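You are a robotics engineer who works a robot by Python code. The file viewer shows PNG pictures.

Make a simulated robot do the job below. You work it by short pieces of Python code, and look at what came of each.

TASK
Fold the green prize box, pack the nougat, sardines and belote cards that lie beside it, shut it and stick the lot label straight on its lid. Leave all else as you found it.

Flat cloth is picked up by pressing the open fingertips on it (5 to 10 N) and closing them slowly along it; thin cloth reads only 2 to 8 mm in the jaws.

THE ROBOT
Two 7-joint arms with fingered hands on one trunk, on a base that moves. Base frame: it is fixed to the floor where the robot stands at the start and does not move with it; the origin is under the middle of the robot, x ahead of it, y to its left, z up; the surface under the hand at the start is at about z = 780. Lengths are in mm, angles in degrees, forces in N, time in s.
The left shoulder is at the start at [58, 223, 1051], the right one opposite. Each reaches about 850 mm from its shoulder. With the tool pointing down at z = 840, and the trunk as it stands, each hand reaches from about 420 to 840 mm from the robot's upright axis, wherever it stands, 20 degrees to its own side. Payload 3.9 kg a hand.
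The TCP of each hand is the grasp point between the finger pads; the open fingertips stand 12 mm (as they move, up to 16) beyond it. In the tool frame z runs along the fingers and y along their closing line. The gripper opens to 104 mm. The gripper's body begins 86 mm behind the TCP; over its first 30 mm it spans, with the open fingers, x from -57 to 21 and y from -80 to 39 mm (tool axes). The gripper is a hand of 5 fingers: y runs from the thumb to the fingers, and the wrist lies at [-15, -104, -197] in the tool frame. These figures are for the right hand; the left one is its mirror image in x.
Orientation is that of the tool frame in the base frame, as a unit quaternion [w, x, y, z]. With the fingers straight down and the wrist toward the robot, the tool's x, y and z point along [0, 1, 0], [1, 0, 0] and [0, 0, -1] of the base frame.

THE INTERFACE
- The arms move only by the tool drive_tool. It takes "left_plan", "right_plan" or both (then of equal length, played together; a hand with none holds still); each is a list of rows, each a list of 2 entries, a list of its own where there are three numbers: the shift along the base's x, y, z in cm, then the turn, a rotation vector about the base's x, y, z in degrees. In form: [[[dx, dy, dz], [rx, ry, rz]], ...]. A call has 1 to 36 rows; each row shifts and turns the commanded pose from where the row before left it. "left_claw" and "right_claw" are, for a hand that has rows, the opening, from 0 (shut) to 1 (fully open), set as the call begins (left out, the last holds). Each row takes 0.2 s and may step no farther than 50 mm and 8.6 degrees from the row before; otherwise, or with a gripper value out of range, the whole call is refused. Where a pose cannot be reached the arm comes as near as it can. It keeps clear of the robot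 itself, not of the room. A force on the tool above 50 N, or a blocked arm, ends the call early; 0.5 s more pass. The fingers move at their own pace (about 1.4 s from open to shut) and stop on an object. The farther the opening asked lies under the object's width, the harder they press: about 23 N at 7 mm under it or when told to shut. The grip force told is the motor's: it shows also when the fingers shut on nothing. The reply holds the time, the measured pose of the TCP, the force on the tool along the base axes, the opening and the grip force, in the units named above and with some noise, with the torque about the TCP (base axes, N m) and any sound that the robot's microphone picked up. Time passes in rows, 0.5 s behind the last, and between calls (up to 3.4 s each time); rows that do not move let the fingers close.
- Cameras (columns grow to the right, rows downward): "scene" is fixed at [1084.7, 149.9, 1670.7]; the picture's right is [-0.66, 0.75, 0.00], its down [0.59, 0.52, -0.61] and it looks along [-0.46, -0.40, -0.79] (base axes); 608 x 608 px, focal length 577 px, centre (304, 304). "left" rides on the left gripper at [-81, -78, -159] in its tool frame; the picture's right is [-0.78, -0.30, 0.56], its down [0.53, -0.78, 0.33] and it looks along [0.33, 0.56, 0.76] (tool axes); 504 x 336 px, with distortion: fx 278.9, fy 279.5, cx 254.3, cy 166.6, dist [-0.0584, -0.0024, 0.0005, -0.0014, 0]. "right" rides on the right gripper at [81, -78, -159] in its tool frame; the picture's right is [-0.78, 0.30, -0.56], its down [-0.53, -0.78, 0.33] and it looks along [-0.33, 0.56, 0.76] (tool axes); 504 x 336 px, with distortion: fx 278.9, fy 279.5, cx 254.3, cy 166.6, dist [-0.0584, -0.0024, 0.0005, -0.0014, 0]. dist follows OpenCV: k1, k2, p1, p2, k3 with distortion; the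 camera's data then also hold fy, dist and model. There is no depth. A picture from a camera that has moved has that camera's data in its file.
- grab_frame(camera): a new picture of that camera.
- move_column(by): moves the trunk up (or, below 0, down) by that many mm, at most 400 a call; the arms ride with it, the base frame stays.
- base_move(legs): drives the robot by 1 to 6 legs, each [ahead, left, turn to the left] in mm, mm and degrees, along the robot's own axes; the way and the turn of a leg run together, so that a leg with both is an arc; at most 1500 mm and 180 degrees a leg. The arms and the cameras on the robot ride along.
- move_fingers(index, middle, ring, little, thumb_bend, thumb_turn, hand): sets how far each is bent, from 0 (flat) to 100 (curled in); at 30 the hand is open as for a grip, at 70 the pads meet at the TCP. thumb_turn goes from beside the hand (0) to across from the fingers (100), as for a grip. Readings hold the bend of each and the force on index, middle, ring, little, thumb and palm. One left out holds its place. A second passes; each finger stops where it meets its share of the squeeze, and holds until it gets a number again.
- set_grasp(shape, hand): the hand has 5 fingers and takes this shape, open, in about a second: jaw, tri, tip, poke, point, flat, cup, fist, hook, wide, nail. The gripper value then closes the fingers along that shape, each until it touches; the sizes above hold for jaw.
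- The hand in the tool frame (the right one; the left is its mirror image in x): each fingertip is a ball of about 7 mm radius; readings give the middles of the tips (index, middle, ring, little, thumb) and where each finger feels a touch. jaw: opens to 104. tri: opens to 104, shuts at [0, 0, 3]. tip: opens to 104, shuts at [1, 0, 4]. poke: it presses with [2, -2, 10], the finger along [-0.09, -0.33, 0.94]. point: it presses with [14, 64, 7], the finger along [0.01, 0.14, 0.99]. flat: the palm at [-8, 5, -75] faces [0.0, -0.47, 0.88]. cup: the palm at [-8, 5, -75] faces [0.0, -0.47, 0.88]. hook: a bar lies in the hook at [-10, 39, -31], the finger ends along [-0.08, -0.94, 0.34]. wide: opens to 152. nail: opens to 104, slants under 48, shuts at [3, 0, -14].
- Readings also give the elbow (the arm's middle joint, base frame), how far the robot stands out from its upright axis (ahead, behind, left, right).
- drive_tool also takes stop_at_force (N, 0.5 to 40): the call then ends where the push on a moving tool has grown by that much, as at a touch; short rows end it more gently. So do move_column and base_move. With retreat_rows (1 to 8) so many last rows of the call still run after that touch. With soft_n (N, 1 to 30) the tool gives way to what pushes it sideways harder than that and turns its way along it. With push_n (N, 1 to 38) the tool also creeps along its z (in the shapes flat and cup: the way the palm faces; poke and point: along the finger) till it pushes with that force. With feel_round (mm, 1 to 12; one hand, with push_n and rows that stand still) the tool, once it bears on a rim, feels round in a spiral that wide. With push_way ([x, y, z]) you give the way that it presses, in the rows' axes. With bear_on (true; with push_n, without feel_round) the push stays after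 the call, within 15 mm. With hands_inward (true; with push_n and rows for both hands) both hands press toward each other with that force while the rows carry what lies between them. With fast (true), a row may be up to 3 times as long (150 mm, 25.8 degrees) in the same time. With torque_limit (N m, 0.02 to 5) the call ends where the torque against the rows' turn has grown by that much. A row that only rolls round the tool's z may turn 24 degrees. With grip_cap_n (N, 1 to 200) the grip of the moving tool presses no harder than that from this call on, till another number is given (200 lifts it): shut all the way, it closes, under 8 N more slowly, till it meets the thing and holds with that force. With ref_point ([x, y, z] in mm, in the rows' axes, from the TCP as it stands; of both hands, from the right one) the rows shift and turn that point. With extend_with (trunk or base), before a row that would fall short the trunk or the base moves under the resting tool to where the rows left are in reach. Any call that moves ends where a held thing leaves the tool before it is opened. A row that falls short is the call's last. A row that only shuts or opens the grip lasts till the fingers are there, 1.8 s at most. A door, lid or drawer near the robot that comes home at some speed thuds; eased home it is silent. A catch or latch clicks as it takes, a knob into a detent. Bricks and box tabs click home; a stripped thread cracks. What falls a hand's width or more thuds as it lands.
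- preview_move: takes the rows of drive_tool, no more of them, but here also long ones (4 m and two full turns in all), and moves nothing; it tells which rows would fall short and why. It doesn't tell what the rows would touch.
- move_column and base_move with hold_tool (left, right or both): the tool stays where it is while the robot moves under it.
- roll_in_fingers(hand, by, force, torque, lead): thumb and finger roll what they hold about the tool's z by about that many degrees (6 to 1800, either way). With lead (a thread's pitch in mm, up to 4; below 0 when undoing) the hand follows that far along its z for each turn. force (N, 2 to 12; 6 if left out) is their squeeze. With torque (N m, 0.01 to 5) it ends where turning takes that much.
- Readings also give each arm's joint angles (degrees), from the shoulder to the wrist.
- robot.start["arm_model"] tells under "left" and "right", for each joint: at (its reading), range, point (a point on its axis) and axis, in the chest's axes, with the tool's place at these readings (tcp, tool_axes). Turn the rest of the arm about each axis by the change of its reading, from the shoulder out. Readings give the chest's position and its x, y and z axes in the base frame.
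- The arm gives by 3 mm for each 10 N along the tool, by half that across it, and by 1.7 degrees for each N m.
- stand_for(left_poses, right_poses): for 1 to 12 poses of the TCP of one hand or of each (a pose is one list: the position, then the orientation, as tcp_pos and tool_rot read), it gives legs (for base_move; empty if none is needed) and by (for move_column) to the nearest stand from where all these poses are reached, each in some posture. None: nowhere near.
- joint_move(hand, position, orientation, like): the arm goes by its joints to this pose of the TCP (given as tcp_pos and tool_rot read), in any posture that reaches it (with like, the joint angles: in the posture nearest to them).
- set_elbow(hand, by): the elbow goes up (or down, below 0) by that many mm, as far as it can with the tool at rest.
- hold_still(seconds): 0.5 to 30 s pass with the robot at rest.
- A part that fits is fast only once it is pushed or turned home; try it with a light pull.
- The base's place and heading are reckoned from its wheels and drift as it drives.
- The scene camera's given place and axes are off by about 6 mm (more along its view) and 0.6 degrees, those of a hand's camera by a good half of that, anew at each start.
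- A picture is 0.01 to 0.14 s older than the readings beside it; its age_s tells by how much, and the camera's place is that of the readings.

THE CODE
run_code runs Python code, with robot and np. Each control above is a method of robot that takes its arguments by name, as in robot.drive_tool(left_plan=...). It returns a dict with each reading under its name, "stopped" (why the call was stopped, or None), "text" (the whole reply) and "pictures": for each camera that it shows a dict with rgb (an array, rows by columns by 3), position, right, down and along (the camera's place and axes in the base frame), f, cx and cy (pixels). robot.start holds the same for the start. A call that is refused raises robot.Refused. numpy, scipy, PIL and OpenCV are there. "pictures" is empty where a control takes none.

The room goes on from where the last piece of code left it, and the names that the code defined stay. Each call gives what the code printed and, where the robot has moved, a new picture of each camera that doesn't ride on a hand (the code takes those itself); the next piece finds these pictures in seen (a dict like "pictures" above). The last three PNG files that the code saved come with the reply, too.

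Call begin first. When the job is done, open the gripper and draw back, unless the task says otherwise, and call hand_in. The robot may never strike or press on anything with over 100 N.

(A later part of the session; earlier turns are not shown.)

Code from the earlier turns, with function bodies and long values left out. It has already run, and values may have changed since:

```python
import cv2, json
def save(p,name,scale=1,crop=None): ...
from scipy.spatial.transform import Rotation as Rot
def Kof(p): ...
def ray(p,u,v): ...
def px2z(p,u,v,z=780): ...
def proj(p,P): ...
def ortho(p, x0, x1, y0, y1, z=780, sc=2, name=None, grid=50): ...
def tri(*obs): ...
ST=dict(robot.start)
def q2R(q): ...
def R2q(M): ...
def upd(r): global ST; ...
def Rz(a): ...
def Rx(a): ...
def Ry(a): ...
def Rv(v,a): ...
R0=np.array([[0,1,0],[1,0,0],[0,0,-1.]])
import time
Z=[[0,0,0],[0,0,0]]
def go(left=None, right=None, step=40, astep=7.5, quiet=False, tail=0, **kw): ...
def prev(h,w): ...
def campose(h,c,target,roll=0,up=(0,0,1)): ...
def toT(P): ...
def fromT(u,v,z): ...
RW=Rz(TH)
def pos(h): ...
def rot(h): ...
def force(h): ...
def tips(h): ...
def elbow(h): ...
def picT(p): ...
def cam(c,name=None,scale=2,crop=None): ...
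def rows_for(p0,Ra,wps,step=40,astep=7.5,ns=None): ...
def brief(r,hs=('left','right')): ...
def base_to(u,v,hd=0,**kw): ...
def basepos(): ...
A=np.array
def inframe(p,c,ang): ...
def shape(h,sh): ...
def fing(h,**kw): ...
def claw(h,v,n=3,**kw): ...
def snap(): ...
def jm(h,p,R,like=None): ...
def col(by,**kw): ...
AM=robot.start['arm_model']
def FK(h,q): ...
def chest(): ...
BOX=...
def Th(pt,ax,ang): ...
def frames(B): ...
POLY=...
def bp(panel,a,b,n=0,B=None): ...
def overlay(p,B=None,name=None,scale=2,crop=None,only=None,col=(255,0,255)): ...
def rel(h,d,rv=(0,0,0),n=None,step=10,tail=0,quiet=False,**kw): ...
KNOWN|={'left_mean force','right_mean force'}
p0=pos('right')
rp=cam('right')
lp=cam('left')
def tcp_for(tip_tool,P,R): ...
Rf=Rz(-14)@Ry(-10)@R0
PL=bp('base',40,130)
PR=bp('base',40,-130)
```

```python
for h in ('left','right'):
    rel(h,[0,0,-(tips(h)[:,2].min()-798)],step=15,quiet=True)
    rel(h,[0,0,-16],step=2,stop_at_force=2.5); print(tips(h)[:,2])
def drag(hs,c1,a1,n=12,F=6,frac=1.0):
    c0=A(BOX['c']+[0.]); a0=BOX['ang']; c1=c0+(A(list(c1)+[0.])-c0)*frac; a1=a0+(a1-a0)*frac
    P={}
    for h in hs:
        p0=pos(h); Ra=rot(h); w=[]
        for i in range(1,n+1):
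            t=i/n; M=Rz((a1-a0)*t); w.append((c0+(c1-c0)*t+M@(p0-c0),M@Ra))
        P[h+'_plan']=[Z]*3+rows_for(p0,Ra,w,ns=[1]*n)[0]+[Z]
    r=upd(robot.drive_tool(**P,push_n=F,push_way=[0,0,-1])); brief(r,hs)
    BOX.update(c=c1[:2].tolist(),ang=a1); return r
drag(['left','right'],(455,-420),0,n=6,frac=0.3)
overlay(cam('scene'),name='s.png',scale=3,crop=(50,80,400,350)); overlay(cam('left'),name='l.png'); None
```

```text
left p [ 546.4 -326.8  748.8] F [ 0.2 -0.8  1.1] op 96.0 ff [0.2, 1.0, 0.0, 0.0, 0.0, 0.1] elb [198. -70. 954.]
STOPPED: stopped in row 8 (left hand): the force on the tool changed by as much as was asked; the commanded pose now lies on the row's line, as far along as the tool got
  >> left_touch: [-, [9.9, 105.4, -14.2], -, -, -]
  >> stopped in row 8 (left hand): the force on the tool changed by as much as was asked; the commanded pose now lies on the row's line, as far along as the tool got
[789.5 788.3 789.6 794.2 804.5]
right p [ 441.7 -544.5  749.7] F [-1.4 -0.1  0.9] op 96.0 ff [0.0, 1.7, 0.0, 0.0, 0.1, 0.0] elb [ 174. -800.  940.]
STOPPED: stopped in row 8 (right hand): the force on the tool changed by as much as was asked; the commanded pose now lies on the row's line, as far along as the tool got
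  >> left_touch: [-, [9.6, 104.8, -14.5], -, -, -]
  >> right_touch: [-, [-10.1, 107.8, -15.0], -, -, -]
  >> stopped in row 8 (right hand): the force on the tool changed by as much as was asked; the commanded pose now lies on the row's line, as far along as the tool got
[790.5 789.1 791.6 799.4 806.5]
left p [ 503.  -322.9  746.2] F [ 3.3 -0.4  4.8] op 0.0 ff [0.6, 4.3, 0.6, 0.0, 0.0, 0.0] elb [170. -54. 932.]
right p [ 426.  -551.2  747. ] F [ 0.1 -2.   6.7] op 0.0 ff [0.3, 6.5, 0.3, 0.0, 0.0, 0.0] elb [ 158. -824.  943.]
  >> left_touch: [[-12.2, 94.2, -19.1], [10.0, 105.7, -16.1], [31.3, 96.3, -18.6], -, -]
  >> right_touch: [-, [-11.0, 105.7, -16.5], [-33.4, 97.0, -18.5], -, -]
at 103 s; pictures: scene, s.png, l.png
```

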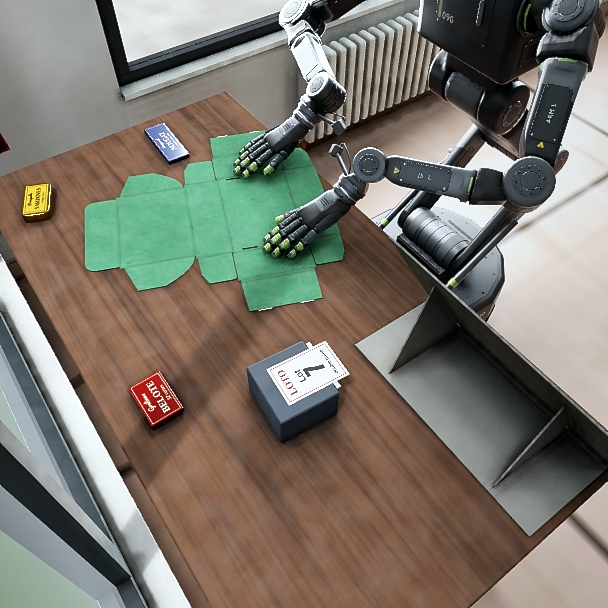

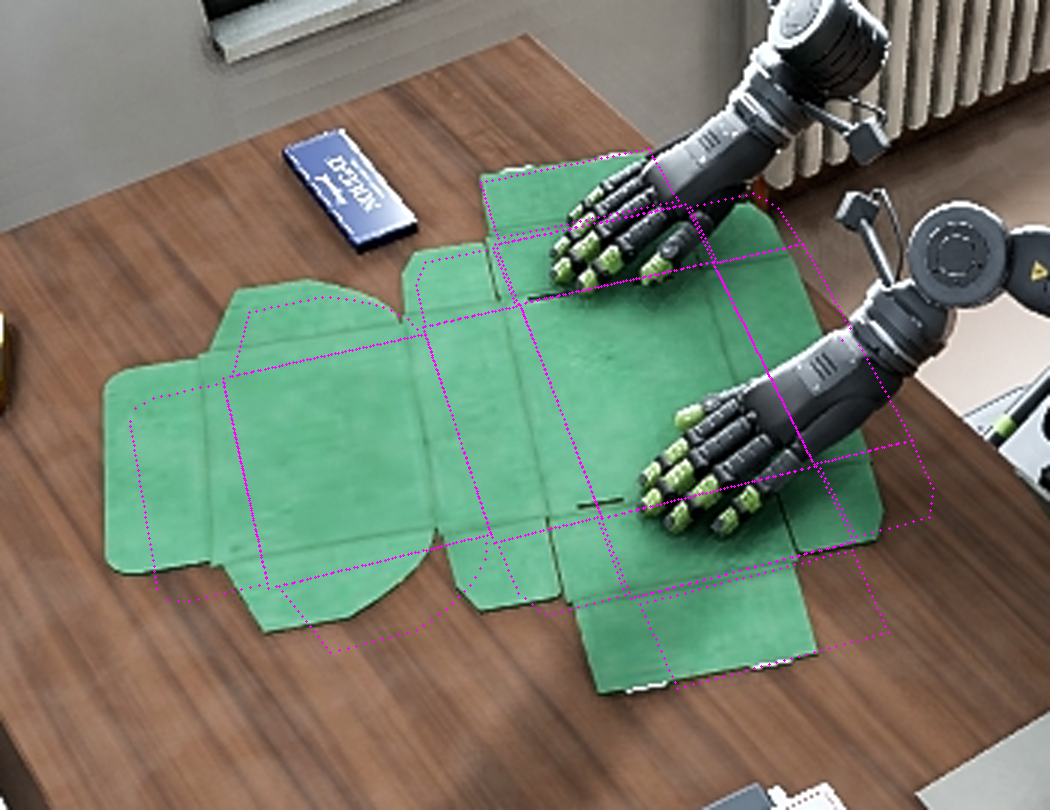

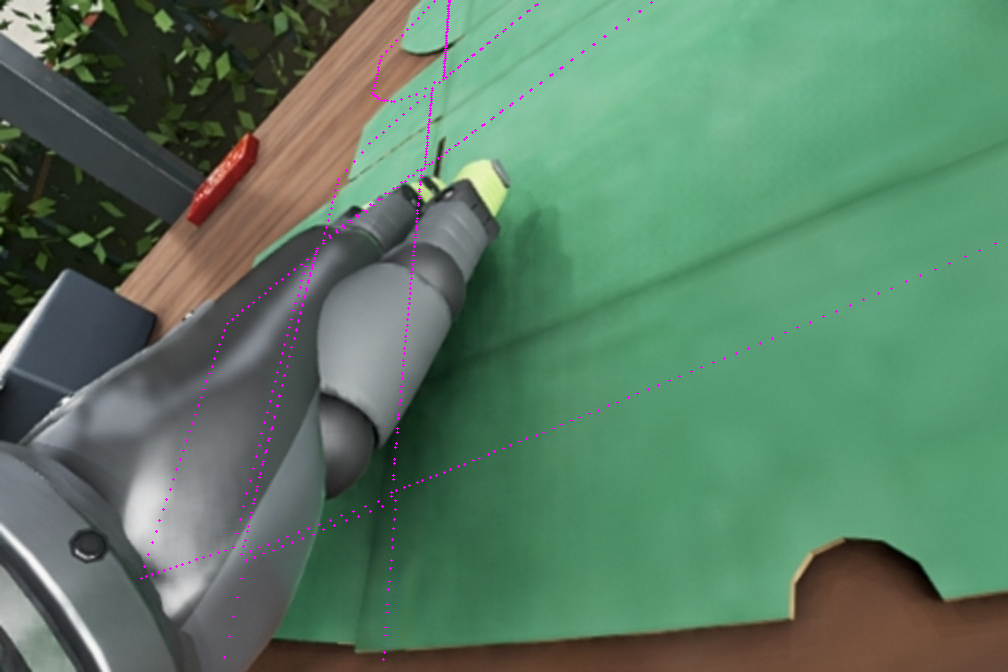

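```python
from scipy.optimize import least_squares, minimize
go(left=(pos('left')+A([0,0,60]),None),right=(pos('right')+A([0,0,60]),None),quiet=True)
go(left=(A([430,-230,960.]),Rz(-20)@R0),right=(A([400,-640,960.]),Rz(-20)@R0))
def classes(p):
    im=cv2.GaussianBlur(p['rgb'],(0,0),0.6).astype(np.float32); R_,G,B_=im[...,0],im[...,1],im[...,2]
    s_=R_+G+B_+1
    g=(G-R_)/s_; gb=(B_-R_)/s_
    green=(g>0.035)&(gb>-0.005)&(G>B_+6)
    wood=((R_-G)/s_>0.035)&(s_>90)
    return green,wood
def render(p,B,ss=2,only=None):
    H,W=p['rgb'].shape[:2]; m=np.zeros((H*ss,W*ss),np.uint8); F=frames(B)
    for k,pl in POLY.items():
        if only and k not in only: continue
        P=A([(F[k]@A([a,b,0,1.]))[:3] for a,b in pl+pl[:1]])
        if 'dist' in p: P=np.vstack([np.linspace(P[i],P[i+1],6)[:-1] for i in range(len(P)-1)])
        uv=proj(p,P)
        if (uv<-5000).any(): 
            uv=uv[(uv>-5000).all(1)]
            if len(uv)<3: continue
        cv2.fillPoly(m,[np.int32(np.round(np.clip((uv+.5)*ss-.5,-8000,8000)*16))],255,cv2.LINE_8,4)
    return cv2.resize(m,(W,H),interpolation=cv2.INTER_AREA).astype(np.float32)/255
def setp(B,keys,x):
    B=dict(B); B['c']=list(B['c'])
    for k,v in zip(keys,x):
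        if k=='u': B['c'][0]=v
        elif k=='v': B['c'][1]=v
        else: B[k]=v
    return B
def getp(B,keys): return A([B['c'][0] if k=='u' else B['c'][1] if k=='v' else B[k] for k in keys],float)
def fit(ps,keys=('u','v','ang'),B=None,apply=True,sigs=(6,2.5,1)):
    B=B or BOX; cl=[classes(p) for p in ps]; x=getp(B,keys)
    for sg in sigs:
        def res(x):
            Bx=setp(B,keys,x); out=[]
            for p,(g,w) in zip(ps,cl):
                m=render(p,Bx); e=(m-1)*g+m*w
                out.append(cv2.GaussianBlur(e.astype(np.float32),(0,0),sg)[::max(1,int(sg)),::max(1,int(sg))].ravel())
            return np.concatenate(out)
        def jac(x):
            J=[]
            for i,k in enumerate(keys):
                d=np.zeros(len(x)); d[i]=(0.3 if k=='ang' else 1.0)*max(1,sg/2); J.append((res(x+d)-res(x-d))/(2*d[i]))
            return A(J).T
        x=least_squares(res,x,jac,max_nfev=12,x_scale=[0.3 if k=='ang' else 1 for k in keys]).x
    print('fit',dict(zip(keys,np.round(x,1).tolist())))
    Bn=setp(B,keys,x)
    if apply: BOX.update(Bn)
    return Bn
BOX.update(c=[545,-443],ang=-22)
sp=cam('scene'); lp=cam('left'); rp=cam('right')
t0=time.time()
fit([sp],apply=False); fit([rp],apply=False); fit([lp],apply=False); fit([lp,rp]); print(time.time()-t0)
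overlay(sp,name='s.png',scale=3,crop=(50,80,400,350)); overlay(lp,name='l.png'); overlay(rp,name='r.png'); None
```

```text
off target left [-2.2 -0.7 -5.2] 0
  off target right [-1.  -1.5 -3.2] 0
left p [ 431.6 -230.3  960.3] F [ 0.3  0.7 -1. ] op 0.0 ff [0.0, 0.0, 0.0, 0.1, 0.0, 0.1] elb [ 159.   39. 1049.]
right p [ 399.1 -638.1  959.8] F [-0.3  0.2  0.1] op 0.0 ff [0.1, 0.0, 0.0, 0.0, 0.0, 0.1] elb [ 183. -876. 1047.]
fit {'u': 545.1, 'v': -445.1, 'ang': -21.9}
fit {'u': 548.4, 'v': -438.6, 'ang': -21.6}
fit {'u': 545.6, 'v': -442.1, 'ang': -21.9}
fit {'u': 547.4, 'v': -439.7, 'ang': -21.5}
4.853234529495239
at 106 s; pictures: scene, s.png, l.png, r.png
```

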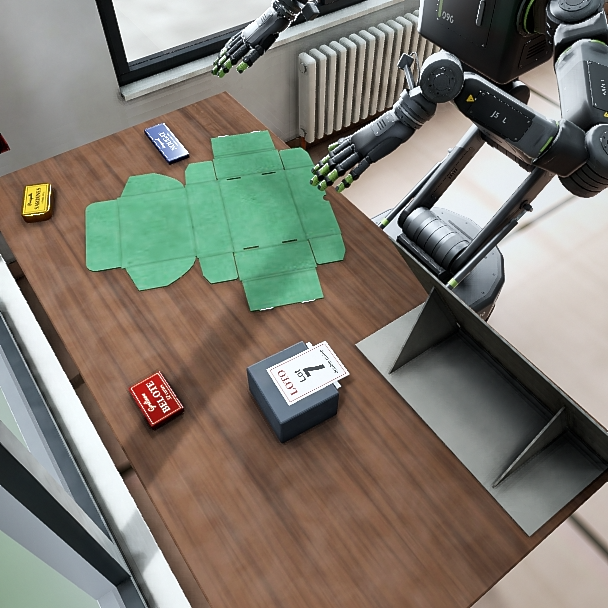

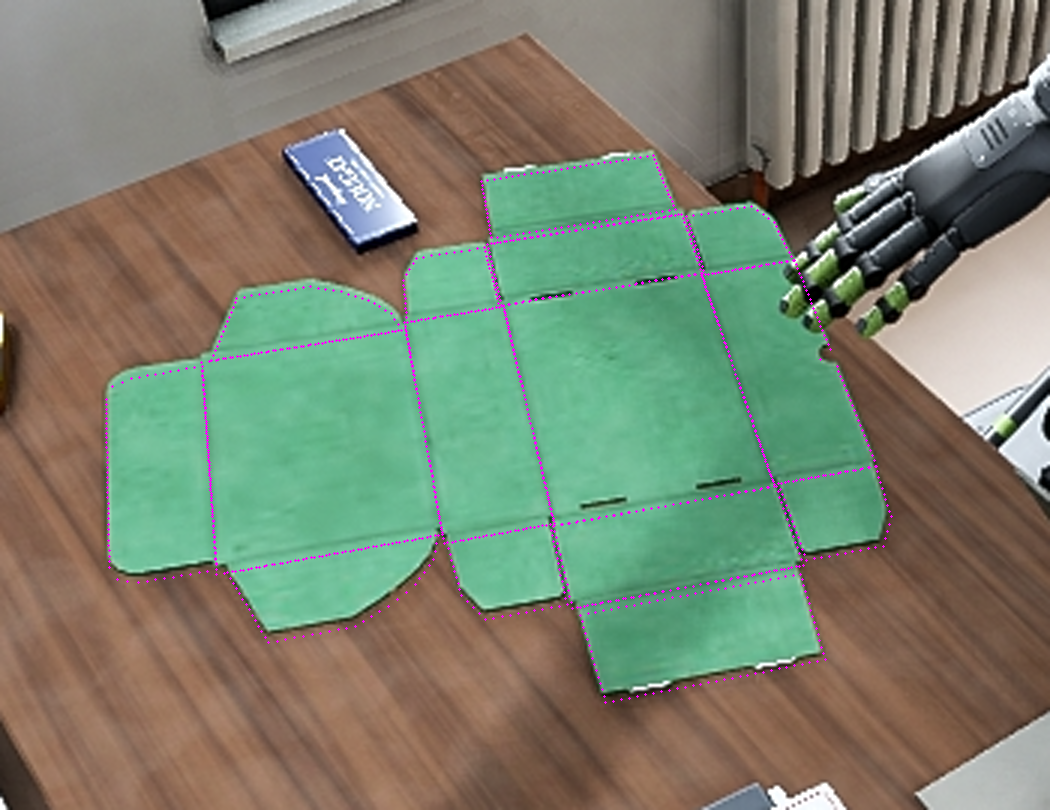

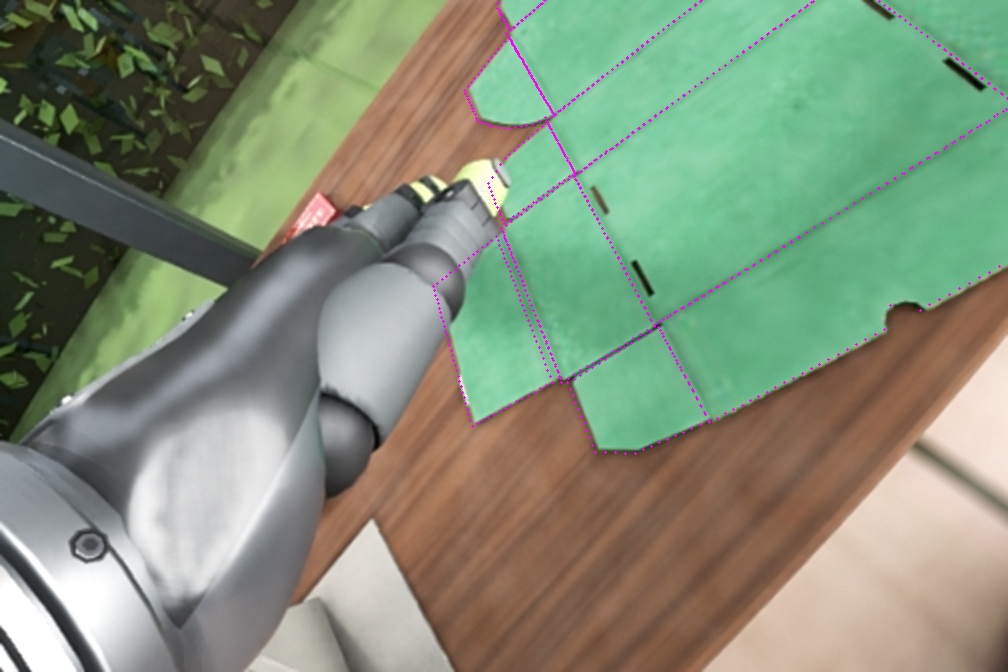

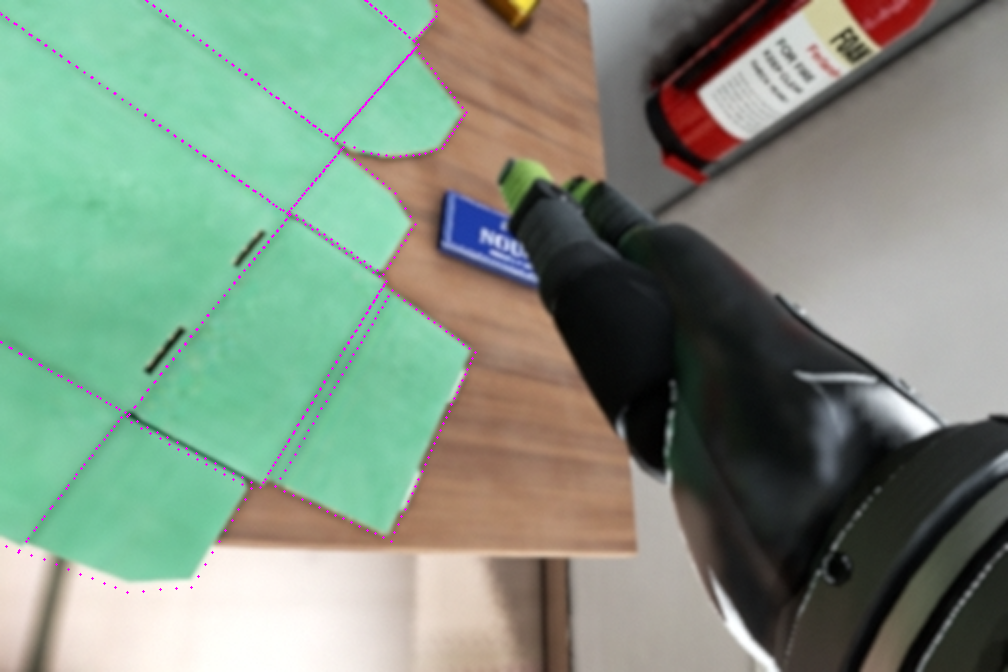

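```python
shape('right','nail'); claw('right',0.40,6); print(ST['right_bend'],ST['right_fingertips'],ST['right_opening'])
for i in range(3): fing('right',index=0,middle=0,ring=0,little=0)
print(ST['right_bend'],ST['right_fingertips'])
pR=A([470,-560,860.])
tgt=pR+A([-20,0,15.])
pl,Rl=campose('left',A([400,-330,960.]),tgt+A([130,40,0]))
print(pl,Rl[:,1],Rl[:,2])
go(right=(pR,R0))
prev('left',(pl,Rl))
```

```text
[64.0, 93.0, 95.0, 96.0, 42.0, 100.0] [[1.3, 27.8, -13.8], [-9.4, -3.6, -46.9], [-25.0, -7.1, -55.0], [-36.0, -8.4, -61.7], [1.7, -29.3, -15.3]] 41.4
[0.0, 16.0, 22.0, 33.0, 42.0, 100.0] [[12.4, 95.8, -24.6], [-11.0, 83.2, -7.7], [-29.9, 71.5, -11.8], [-48.4, 55.5, -24.6], [0.7, -28.3, -15.4]]
[ 515.8 -454.7  868.1] [ 0.7 -0.4  0.6] [ 0.  -0.8 -0.6]
right p [ 469.7 -559.5  857.6] F [-0.3  0.3  0. ] op 111.0 ff [0.0, 0.0, 0.1, 0.0, 0.1, 0.1] elb [ 199. -823. 1001.]
every row is in reach
left fingertips at the last pose, as now bent (base frame): [[454.0, -592.0, 943.0], [475.0, -595.0, 931.0], [488.0, -582.0, 916.0], [490.0, -556.0, 893.0], [411.0, -560.0, 949.0]]
at 114 s; pictures: scene
```

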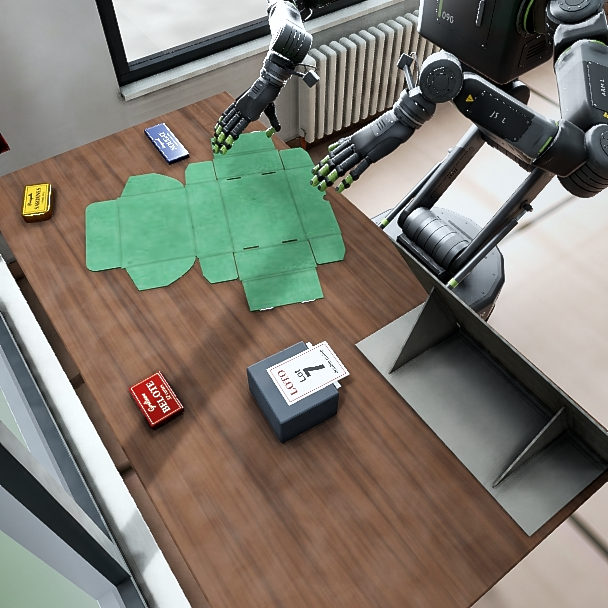

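```python
for i in range(2): fing('right',index=0,middle=0,ring=0,little=0)
print(ST['right_bend'],ST['right_fingertips'])
pl,Rl=campose('left',A([410,-310,920.]),tgt+A([130,40,0]))
go(left=(pl,Rl))
lp=cam('left','l.png',3); print(proj(lp,tips('right')))
cam('right','r.png',2); None
```

```text
[0.0, 0.0, 0.0, 0.0, 40.0, 100.0] [[12.4, 95.8, -24.6], [-11.2, 106.5, -19.7], [-32.0, 96.3, -24.6], [-54.3, 75.5, -37.0], [0.7, -28.3, -15.4]]
left p [ 521.6 -449.1  855.1] F [0.5 0.  0.6] op 0.0 ff [0.1, 0.0, 0.0, 0.1, 0.0, 0.1] elb [ 168. -158.  894.]
  off target left [-1.6  3.3  0.7] 0.2
[[282.6 157.6]
 [286.1 159.1]
 [303.4 153.9]
 [328.9 143.1]
 [418.4 180.8]]
at 119 s; pictures: scene, l.png, r.png
```

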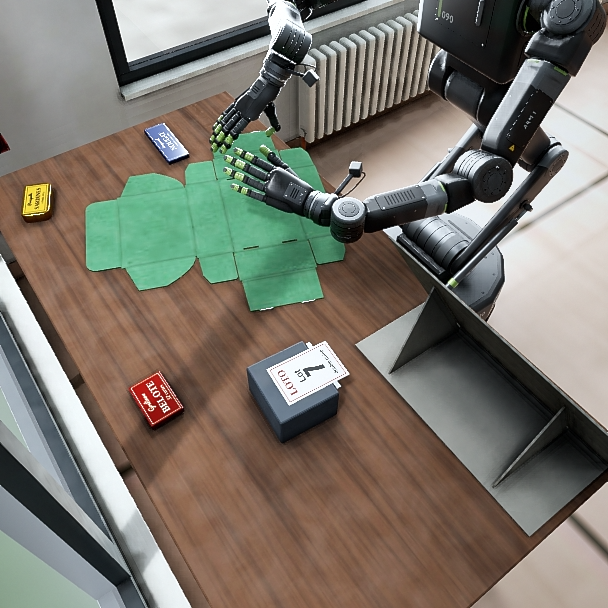

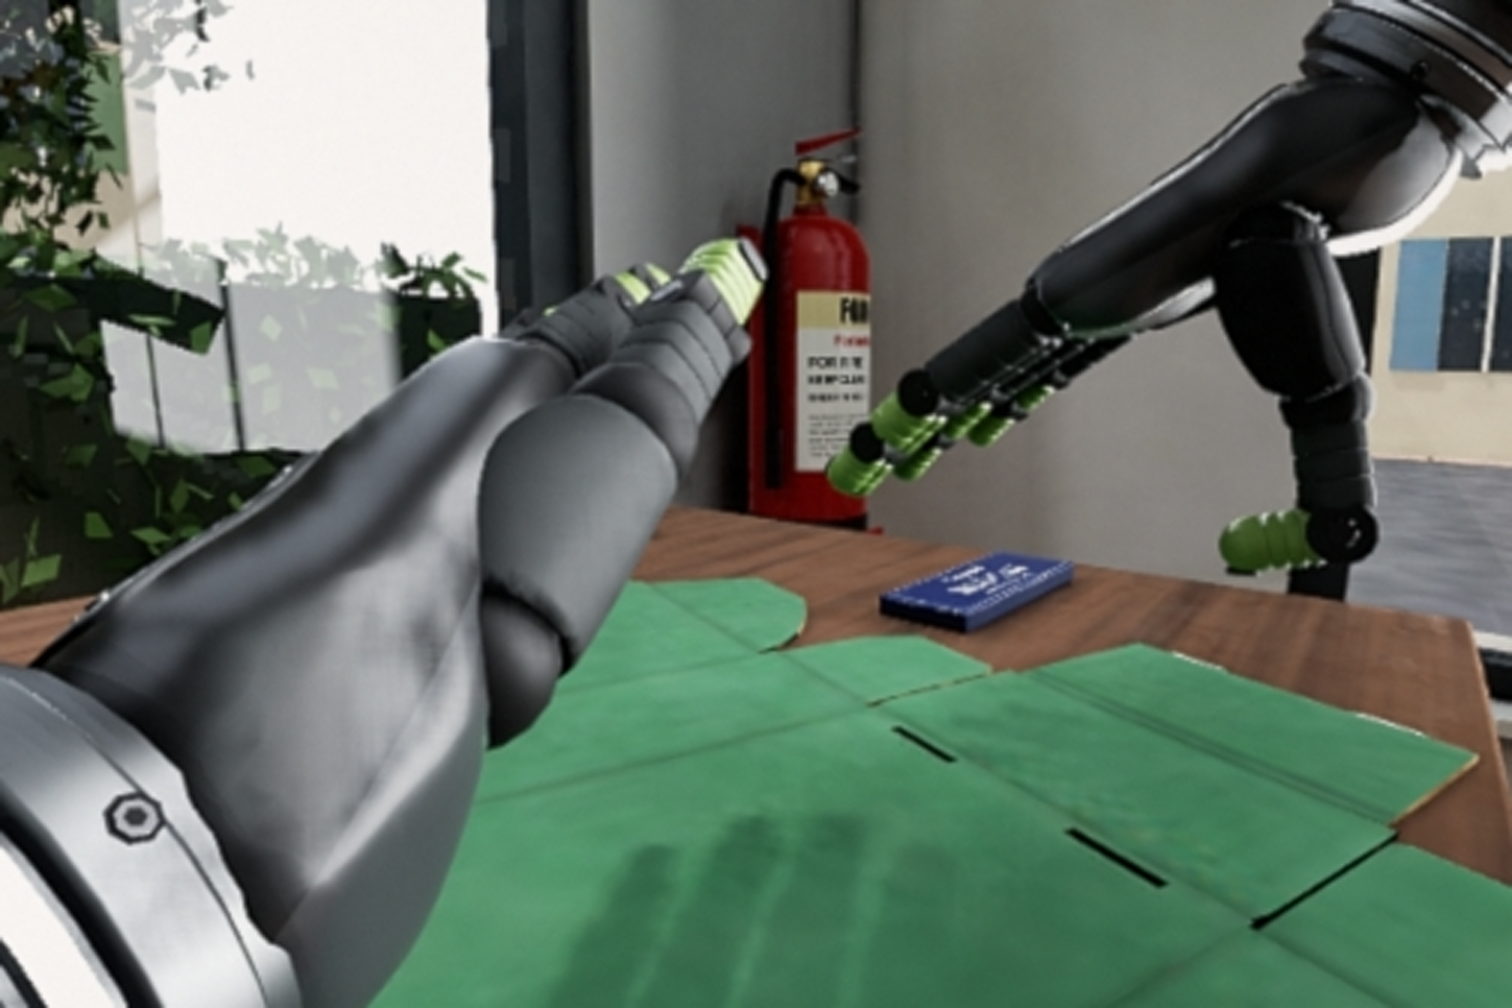

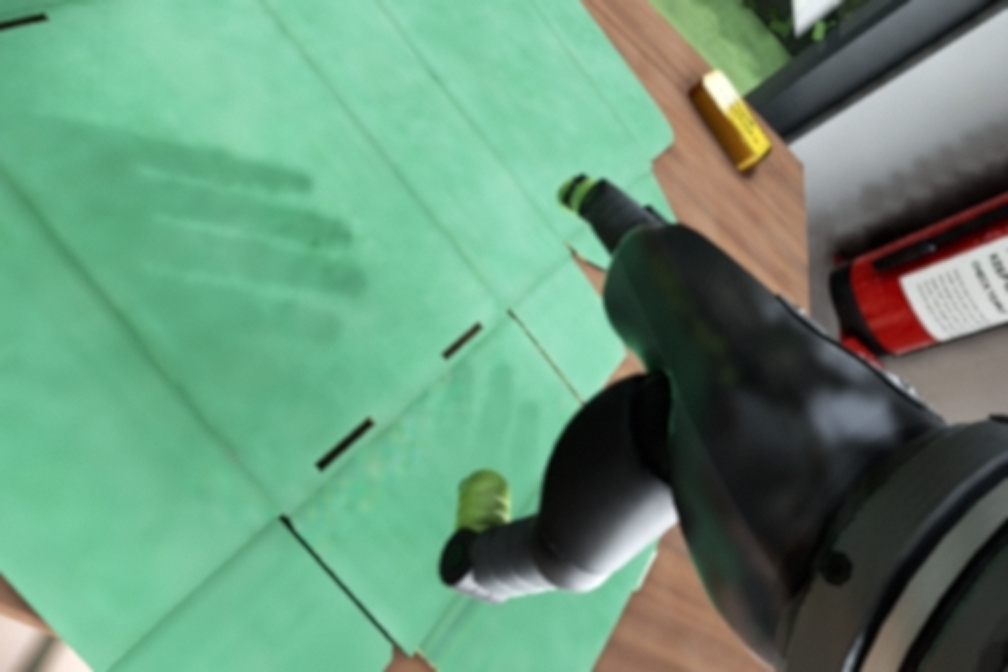

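```python
go(left=[(pos('left')+A([-30,40,80]),None),(A([420,-300,950.]),Rz(-45)@R0)],right=[(pos('right')+A([0,-30,60]),None),(A([400,-600,920.]),Rz(-10)@R0)])
base_to(30,-410,-10)
shape('left','point'); print(ST['left_fingertips'])
BOARD=A([[430+ (557-430)*t,-32+v,780+262*t] for t in np.linspace(0,1,12) for v in np.linspace(0,410,20)]+[[u,-32,782] for u in range(400,600,20)])
def segd(P,a,b):
    t=np.clip((P-a)@(b-a)/((b-a)@(b-a)),0,1); return np.linalg.norm(P-a-np.outer(t,b-a),axis=1).min()
def armpts(h,q=None):
    p,Rm,pts,_=FK(h,ST[h+'_joint angles'] if q is None else q); c,C=chest()
    return C@pts[1]+c,C@pts[3]+c,C@pts[5]+c,C@p+c
def clear(h='left',q=None):
    sh,el,wr,tp=armpts(h,q); return round(min(segd(BOARD,sh,el),segd(BOARD,el,wr),segd(BOARD,wr,tp)))
def IKpath(h,wps,q=None):
    # rough forecast of the posture: damped least squares along the path
    q=A(ST[h+'_joint angles'] if q is None else q,float); c,C=chest(); lim=A(AM[h]['range']); out=[]
    p0,Ra=pos(h),rot(h)
    for p1,Rb in wps:
        rv=Rot.from_matrix(Rb@Ra.T).as_rotvec()
        for t in np.linspace(0,1,9)[1:]:
            pt=C.T@(p0+(A(p1)-p0)*t-c); Rt=C.T@Rot.from_rotvec(rv*t).as_matrix()@Ra
            for it in range(6):
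                p,Rm,pts,ax=FK(h,q); e=np.r_[pt-p,200*Rot.from_matrix(Rt@Rm.T).as_rotvec()]
                J=np.vstack([np.cross(ax,p-pts).T,200*ax.T])
                q=np.clip(q+np.degrees(J.T@np.linalg.solve(J@J.T+100*np.eye(6),e)),lim[:,0],lim[:,1])
        print(h,'q',np.round(q),'err',round(np.linalg.norm(e)),'elbow',np.round(armpts(h,q)[1]),'board',clear(h,q)); p0,Ra=A(p1),Rb
    return q
lp=cam('left'); rp=cam('right'); sp=cam('scene'); fit([sp],apply=False); fit([lp,rp]); print(clear())
overlay(lp,name='l.png'); overlay(rp,name='r.png')
RH=Rz(BOX['ang']-55)@R0
pH=tcp_for(ST['left_fingertips'][0],bp('base',-10,70,30),RH); print(pH); IKpath('left',[(pH,RH)]); prev('left',(pH,RH)); None
```

```text
left p [ 420.3 -301.8  949. ] F [ 0.6 -0.9  0.7] op 0.0 ff [0.1, 0.0, 0.0, 0.0, 0.0, 0.1] elb [ 186.   17. 1058.]
right p [ 402.  -600.3  921. ] F [ 0.1  0.1 -0.6] op 111.0 ff [0.1, 0.1, 0.1, 0.0, 0.1, 0.0] elb [ 181. -862. 1030.]
left p [ 533.9 -369.5  949.9] F [-0.9 -0.3 -0.5] op 0.0 ff [0.0, 0.1, 0.1, 0.0, 0.1, 0.0] elb [ 356.  -14. 1054.]
right p [ 463.6 -659.4  920.7] F [-0.2  1.  -0.4] op 111.0 ff [0.1, 0.1, 0.1, 0.1, 0.0, 0.0] elb [ 205. -882. 1032.]
(array([  22.8, -407.5]), -9.8)
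[[-13.8, 66.7, -1.8], [10.0, -8.4, -51.9], [24.9, -9.9, -57.6], [38.0, -10.4, -60.6], [-17.4, 33.7, -28.5]]
fit {'u': 544.9, 'v': -445.5, 'ang': -21.9}
fit {'u': 547.4, 'v': -439.7, 'ang': -21.5}
175
[ 561.7 -302.8  809.2]
left q [ 59.  48. -61.  89.  89. -60. -37.] err 0 elbow [ 324.    2. 1009.] board 111
every row is in reach
left fingertips at the last pose, as now bent (base frame): [[463.0, -490.0, 811.0], [487.0, -415.0, 861.0], [502.0, -412.0, 866.0], [515.0, -412.0, 871.0], [459.0, -457.0, 837.0]]
at 125 s; pictures: scene, l.png, r.png
```

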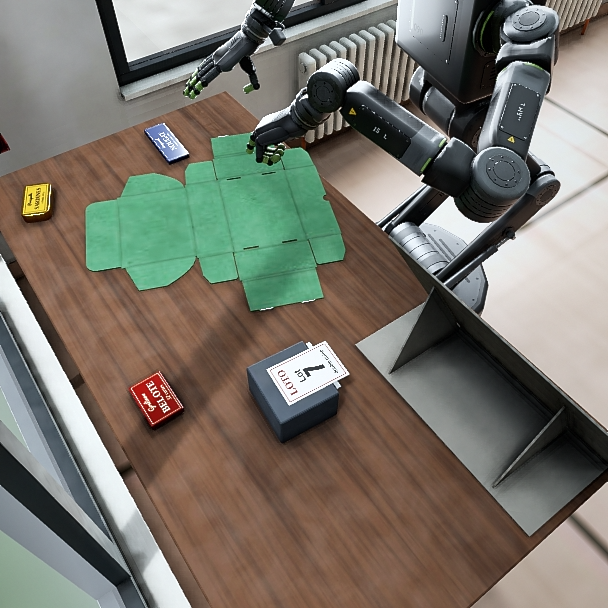

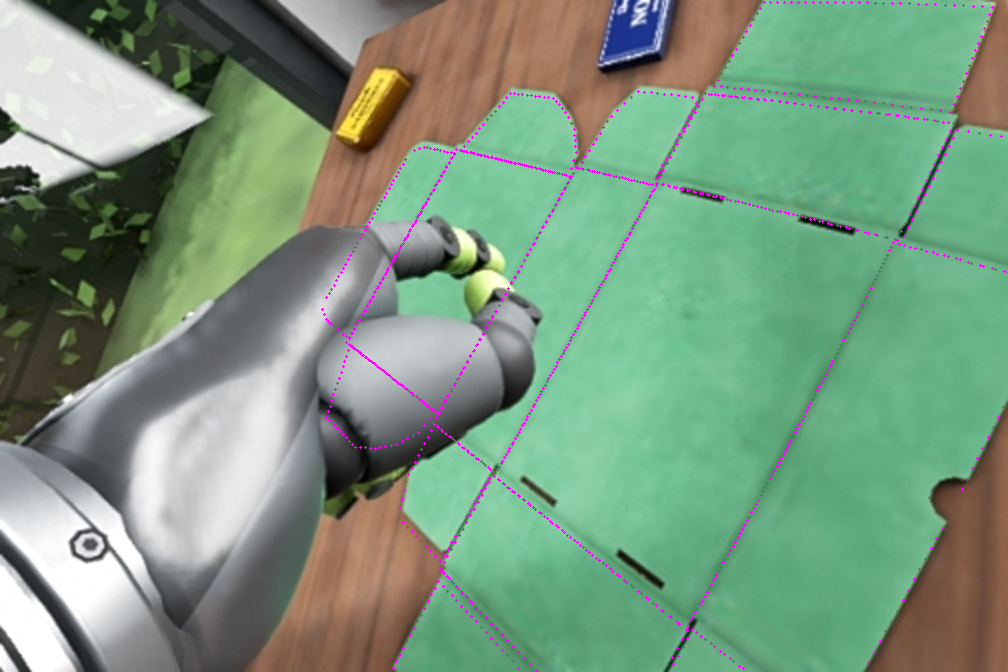

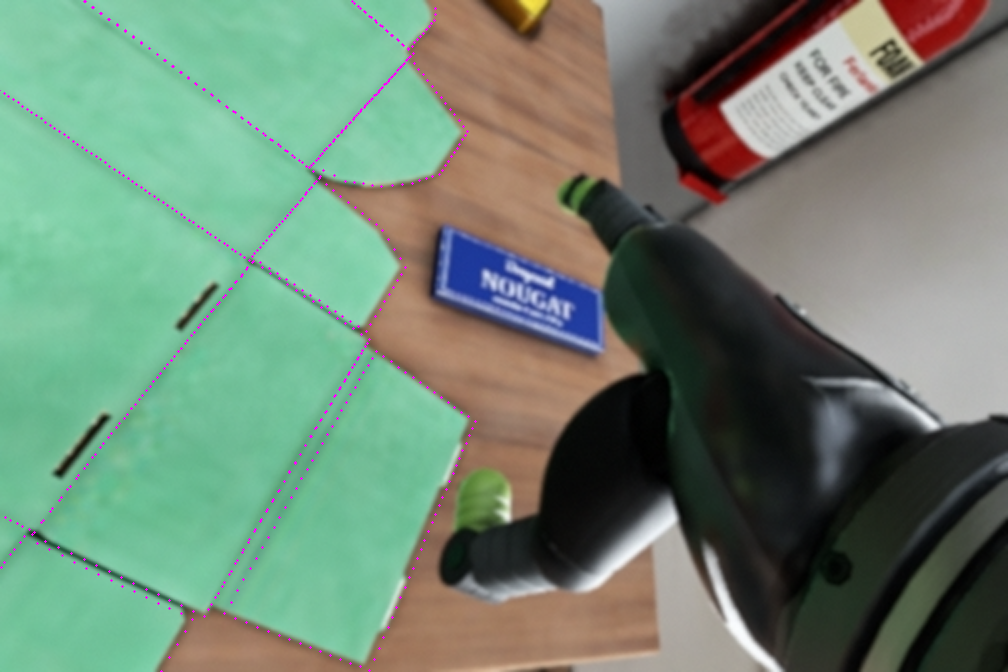

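```python
RH=Rz(BOX['ang']-48)@R0
pH=tcp_for(ST['left_fingertips'][0],bp('base',-5,75,25),RH)
go(left=(pH,RH),step=25); print('board',clear())
rel('left',[0,0,-25],step=3,stop_at_force=2.5); print(tips('left')[0])
rel('left',[0,0,0],n=6,push_n=12,push_way=[0,0,-1],bear_on=True); print(tips('left')[0],clear())
RN=Rz(BOX['ang']+5)@Ry(-3)@R0
TT=A(ST['right_fingertips'][4])
def arcF(th,r=64,b=-25,off=8):
    B=dict(BOX,front=th); return bp('front',-79-r,b,-off,B)
w=[(tcp_for(TT,bp('base',-170,-25,30),RN),RN),(tcp_for(TT,bp('base',-170,-25,7),RN),RN)]+[(tcp_for(TT,arcF(t),RN),RN) for t in (30,60,90,120)]
IKpath('right',w); prev('right',w); None
```

```text
left p [ 562.7 -300.   804. ] F [0.  0.7 0. ] op 0.0 ff [0.0, 0.0, 0.0, 0.0, 0.1, 0.0] elb [ 317.    7. 1007.]
board 113
left p [ 561.4 -301.1  788.6] F [0.1 0.2 2. ] op 95.7 ff [1.4, 0.0, 0.0, 0.0, 0.0, 0.0] elb [312.   6. 998.]
STOPPED: stopped in row 8 (left hand): the force on the tool changed by as much as was asked; the commanded pose now lies on the row's line, as far along as the tool got
  >> left_touch: [[-13.8, 62.8, 5.1], -, -, -, -]
  >> stopped in row 8 (left hand): the force on the tool changed by as much as was asked; the commanded pose now lies on the row's line, as far along as the tool got
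[ 570.  -365.1  789.3]
left p [ 560.2 -300.7  785.7] F [-1.9  3.4 11.6] op 0.1 ff [11.3, 0.0, 0.0, 0.0, 0.0, 0.0] elb [312.   8. 997.]
  >> left_still pressing with: 12
  >> left_touch: [[-16.9, 65.6, 4.4], -, -, -, -]
[ 568.6 -364.7  787.9] 110
right q [  56.    6.  -85.  110.   13. -109.   94.] err 0 elbow [ 271. -689.  938.] board 377
right q [  55.    6.  -87.  107.   11. -106.   95.] err 0 elbow [ 264. -691.  931.] board 375
right q [  58.    7.  -84.  106.   14. -104.   92.] err 0 elbow [ 273. -699.  945.] board 387
right q [  60.    8.  -81.  105.   18. -104.   89.] err 0 elbow [ 283. -703.  960.] board 394
right q [  63.    8.  -79.  102.   20. -101.   86.] err 0 elbow [ 289. -709.  973.] board 403
right q [ 64.   9. -78.  97.  21. -96.  83.] err 0 elbow [ 292. -713.  979.] board 413
every row is in reach
right fingertips at the last pose, as now bent (base frame): [[485.0, -596.0, 856.0], [483.0, -621.0, 852.0], [464.0, -634.0, 855.0], [435.0, -642.0, 867.0], [372.0, -543.0, 839.0]]
at 130 s; pictures: scene
```

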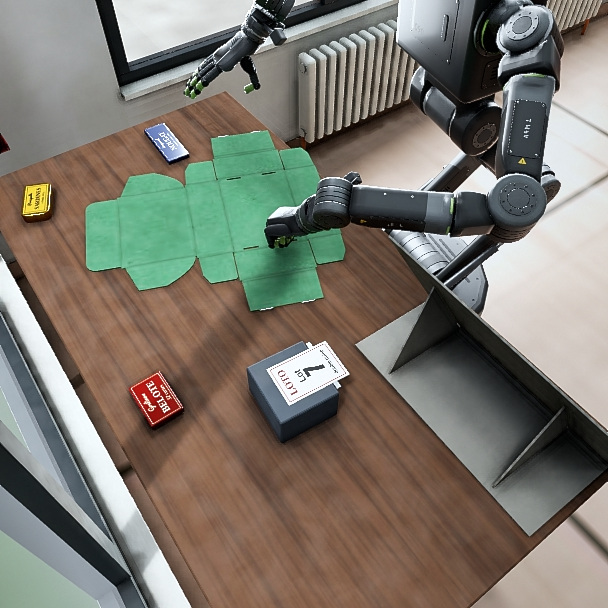

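```python
go(right=[(w[0][0]+A([0,-40,60]),RN),w[0]],step=30)
rel('right',[0,0,-30],step=3,stop_at_force=2.5); print(tips('right'))
overlay(cam('right'),name='r.png'); overlay(cam('left'),name='l.png'); None
```

```text
right p [ 407.3 -410.3  797.4] F [-0.7  0.3 -0.5] op 111.0 ff [0.0, 0.0, 0.0, 0.0, 0.0, 0.1] elb [ 291. -695.  964.]
  >> left_still pressing with: 12
  >> left_touch: [[-16.1, 67.5, 4.4], -, -, -, -]
right p [ 409.  -409.9  775.6] F [-0.1 -0.   0.3] op 111.0 ff [0.0, 0.0, 0.1, 0.0, 0.0, 0.0] elb [ 286. -697.  958.]
STOPPED: stopped in row 9 (right hand): the force on the tool changed by as much as was asked; the commanded pose now lies on the row's line, as far along as the tool got
  >> left_still pressing with: 12
  >> left_touch: [[-16.5, 65.9, 5.0], -, -, -, -]
  >> stopped in row 9 (right hand): the force on the tool changed by as much as was asked; the commanded pose now lies on the row's line, as far along as the tool got
[[ 503.  -424.8  805.1]
 [ 506.8 -450.6  800.8]
 [ 490.8 -467.5  805.2]
 [ 464.  -482.8  816.6]
 [ 381.3 -400.9  789.5]]
at 136 s; pictures: scene, r.png, l.png
```

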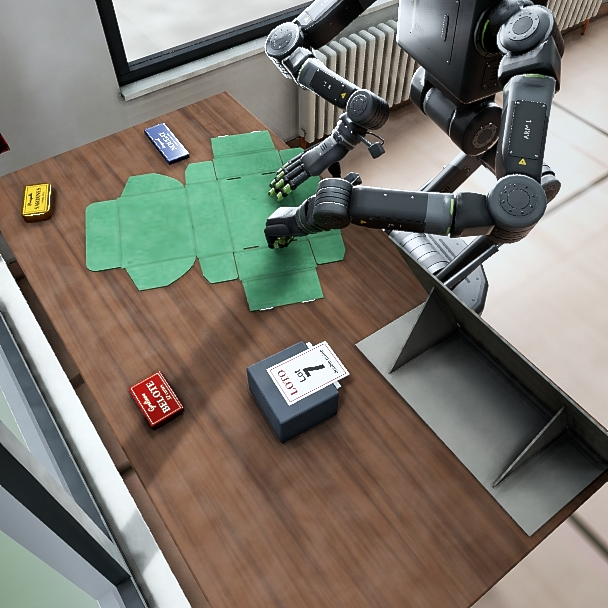

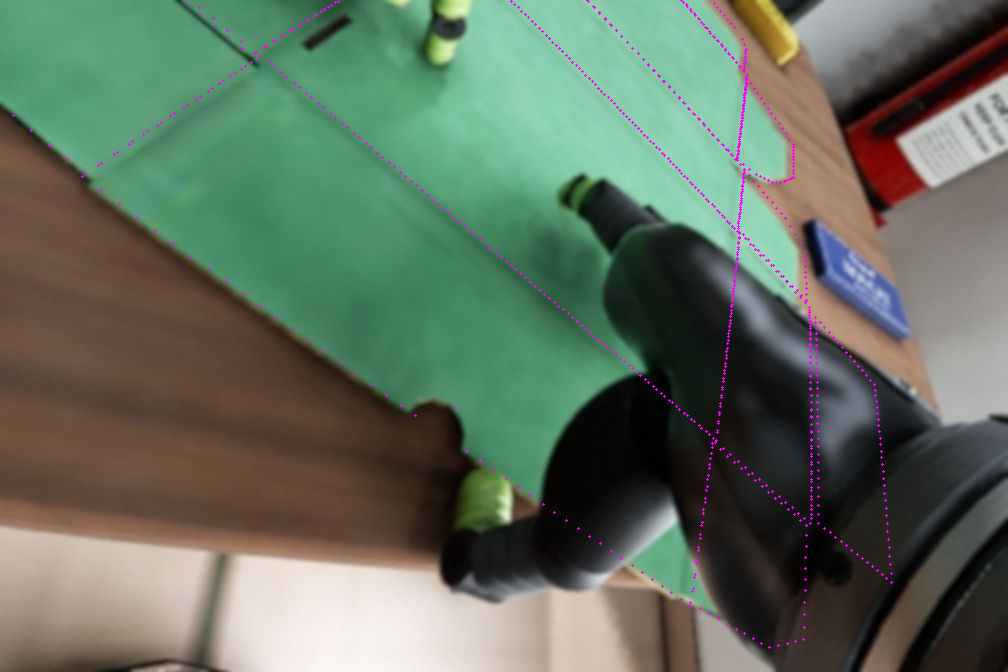

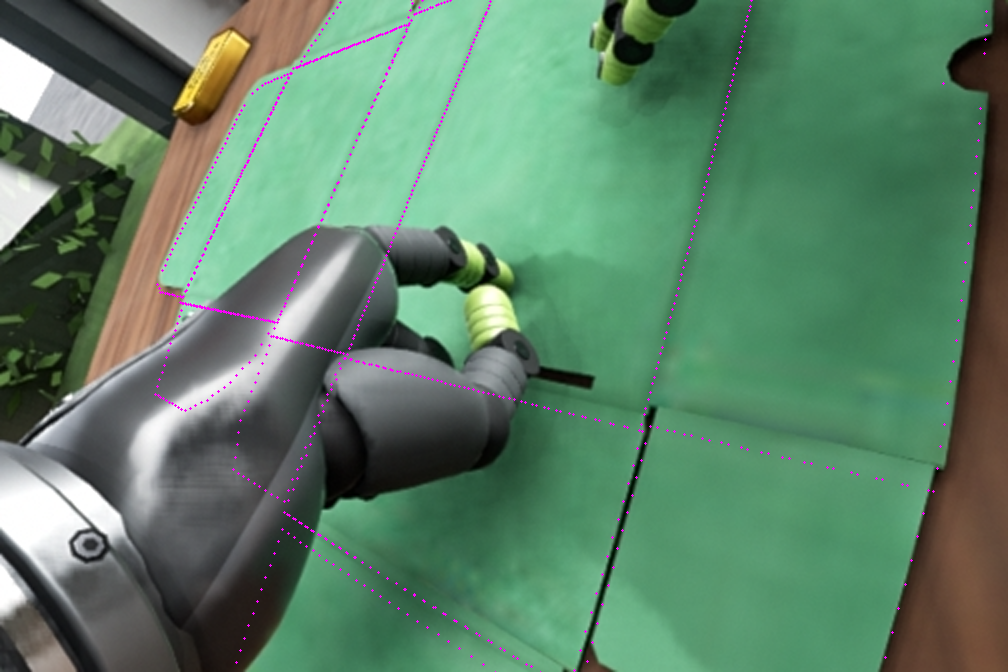

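```python
KNOWN|={'left_touch','left_still pressing with'}
ea=Rz(BOX['ang'])[:,0]; eb=Rz(BOX['ang'])[:,1]
rel('right',[0,0,0],n=4,push_n=3,push_way=[0,0,-1])
for i in range(4):
    rel('right',ea*4,n=3,push_n=3,push_way=[0,0,-1],tail=2); print(tips('right')[4])
    if abs(force('right')@ea)>7: break
overlay(cam('right'),name='r.png'); overlay(cam('left'),name='l.png'); None
```

```text
right p [ 408.6 -410.   775.3] F [-0.5  1.   3.2] op 111.0 ff [0.1, 0.0, 0.1, 0.0, 3.8, 0.1] elb [ 285. -698.  958.]
  >> right_touch: [-, -, -, -, [-1.4, -27.1, -6.9]]
right p [ 413.2 -411.9  775.6] F [-1.2 -0.1  4.3] op 111.2 ff [0.1, 0.0, 0.1, 0.0, 3.4, 0.1] elb [ 282. -698.  960.]
  >> right_touch: [-, -, -, -, [-1.7, -25.8, -7.3]]
[ 385.5 -402.9  789.5]
right p [ 415.4 -412.1  776.1] F [-2.   1.   2.5] op 113.5 ff [0.0, 0.0, 0.0, 0.0, 4.4, 0.0] elb [ 285. -697.  957.]
  >> right_touch: [-, -, -, -, [-1.7, -25.9, -6.9]]
[ 385.9 -401.2  787.9]
right p [ 419.1 -413.8  774.9] F [-5.7  0.8  4.8] op 113.8 ff [0.0, 0.1, 0.1, 0.0, 6.9, 0.1] elb [ 286. -700.  960.]
  >> right_touch: [-, -, -, -, [-2.3, -27.3, -6.4]]
[ 387.5 -404.1  788. ]
right p [ 420.2 -416.4  775.3] F [-5.6  2.   2.9] op 114.7 ff [0.0, 0.0, 0.0, 0.1, 8.3, 0.1] elb [ 285. -701.  958.]
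  >> right_touch: [-, -, -, -, [-1.8, -28.2, -5.4]]
[ 388.5 -406.9  788.4]
at 143 s; pictures: scene, r.png, l.png
```

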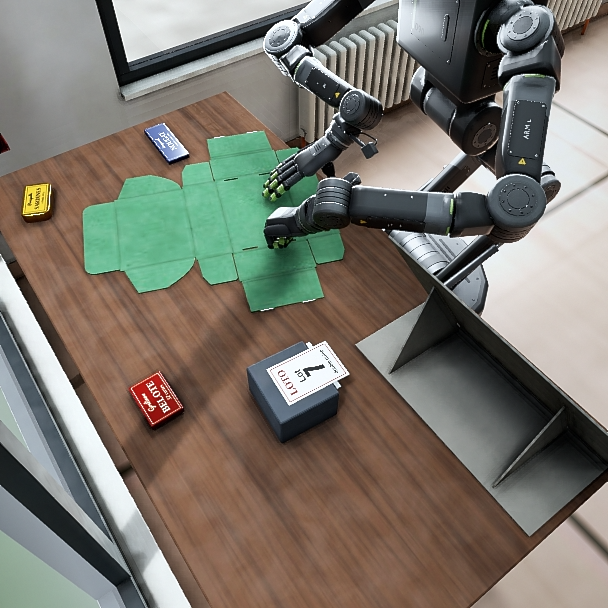

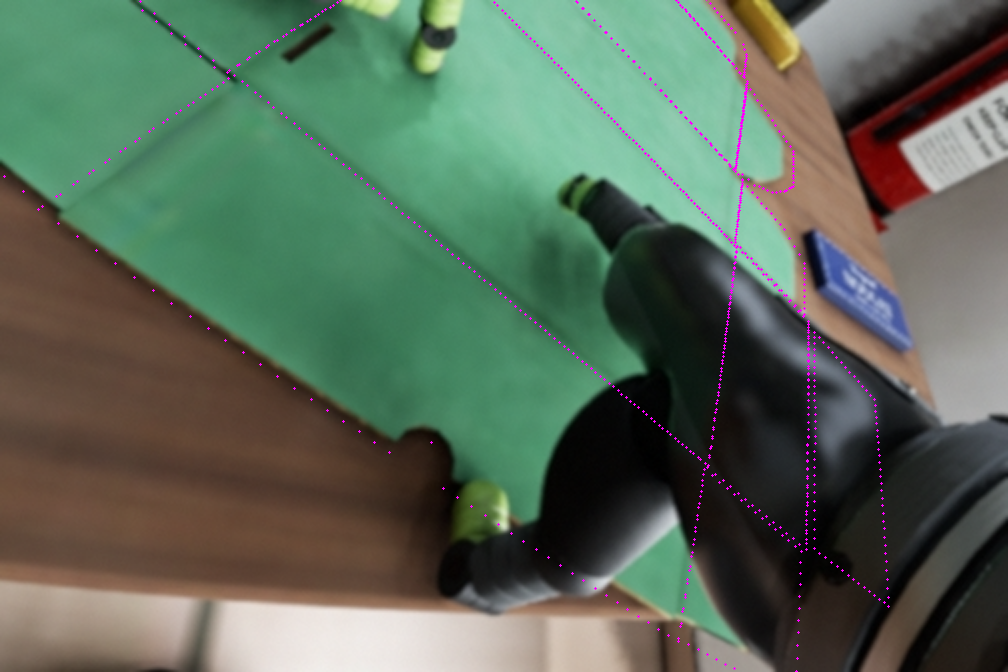

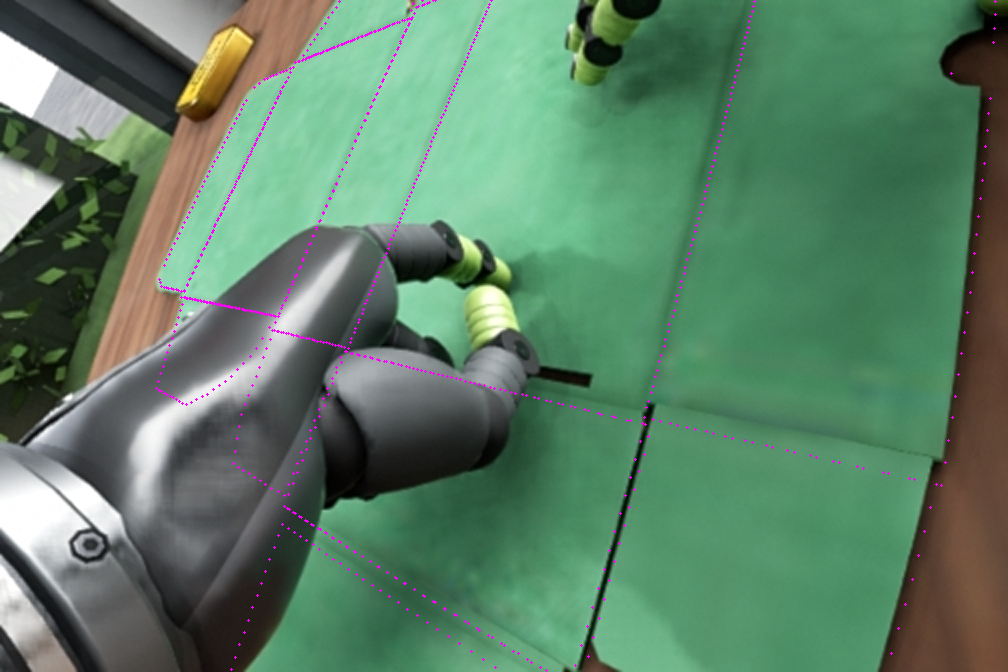

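```python
def mf(h,t=0.6):
    r=upd(robot.hold_still(seconds=t)); return RW.T@A(r[h+'_mean force'])
print(mf('right'))
for i in range(3):
    rel('right',ea*1.0+A([0,0,3.]),n=2,tail=2); print(tips('right')[4],mf('right'))
overlay(cam('right'),name='r.png'); overlay(cam('left'),name='l.png'); None
```

```text
[-6.8  1.   2.9]
right p [ 422.  -418.3  777.5] F [-4.9  1.  -0.6] op 115.0 ff [0.0, 0.0, 0.0, 0.0, 5.2, 0.0] elb [ 285. -701.  961.]
  >> right_touch: [-, -, -, -, [-2.7, -28.1, -5.6]]
[ 389.7 -407.9  789.4] [-5.1  0.9 -0.6]
right p [ 424.2 -419.5  778.9] F [-4.1  0.5 -1.3] op 114.8 ff [0.1, 0.0, 0.1, 0.0, 4.9, 0.0] elb [ 285. -702.  963.]
  >> right_touch: [-, -, -, -, [-2.3, -27.6, -6.0]]
[ 391.9 -409.   790.8] [-4.6  0.  -0.8]
right p [ 423.9 -418.1  780.3] F [-6.3  1.1  0.1] op 114.9 ff [0.1, 0.0, 0.0, 0.0, 5.7, 0.1] elb [ 287. -703.  963.]
  >> right_touch: [-, -, -, -, [-1.5, -28.1, -5.0]]
[ 391.6 -407.6  792.2] [-6.1  0.1 -0.9]
at 148 s; pictures: scene, r.png, l.png
```

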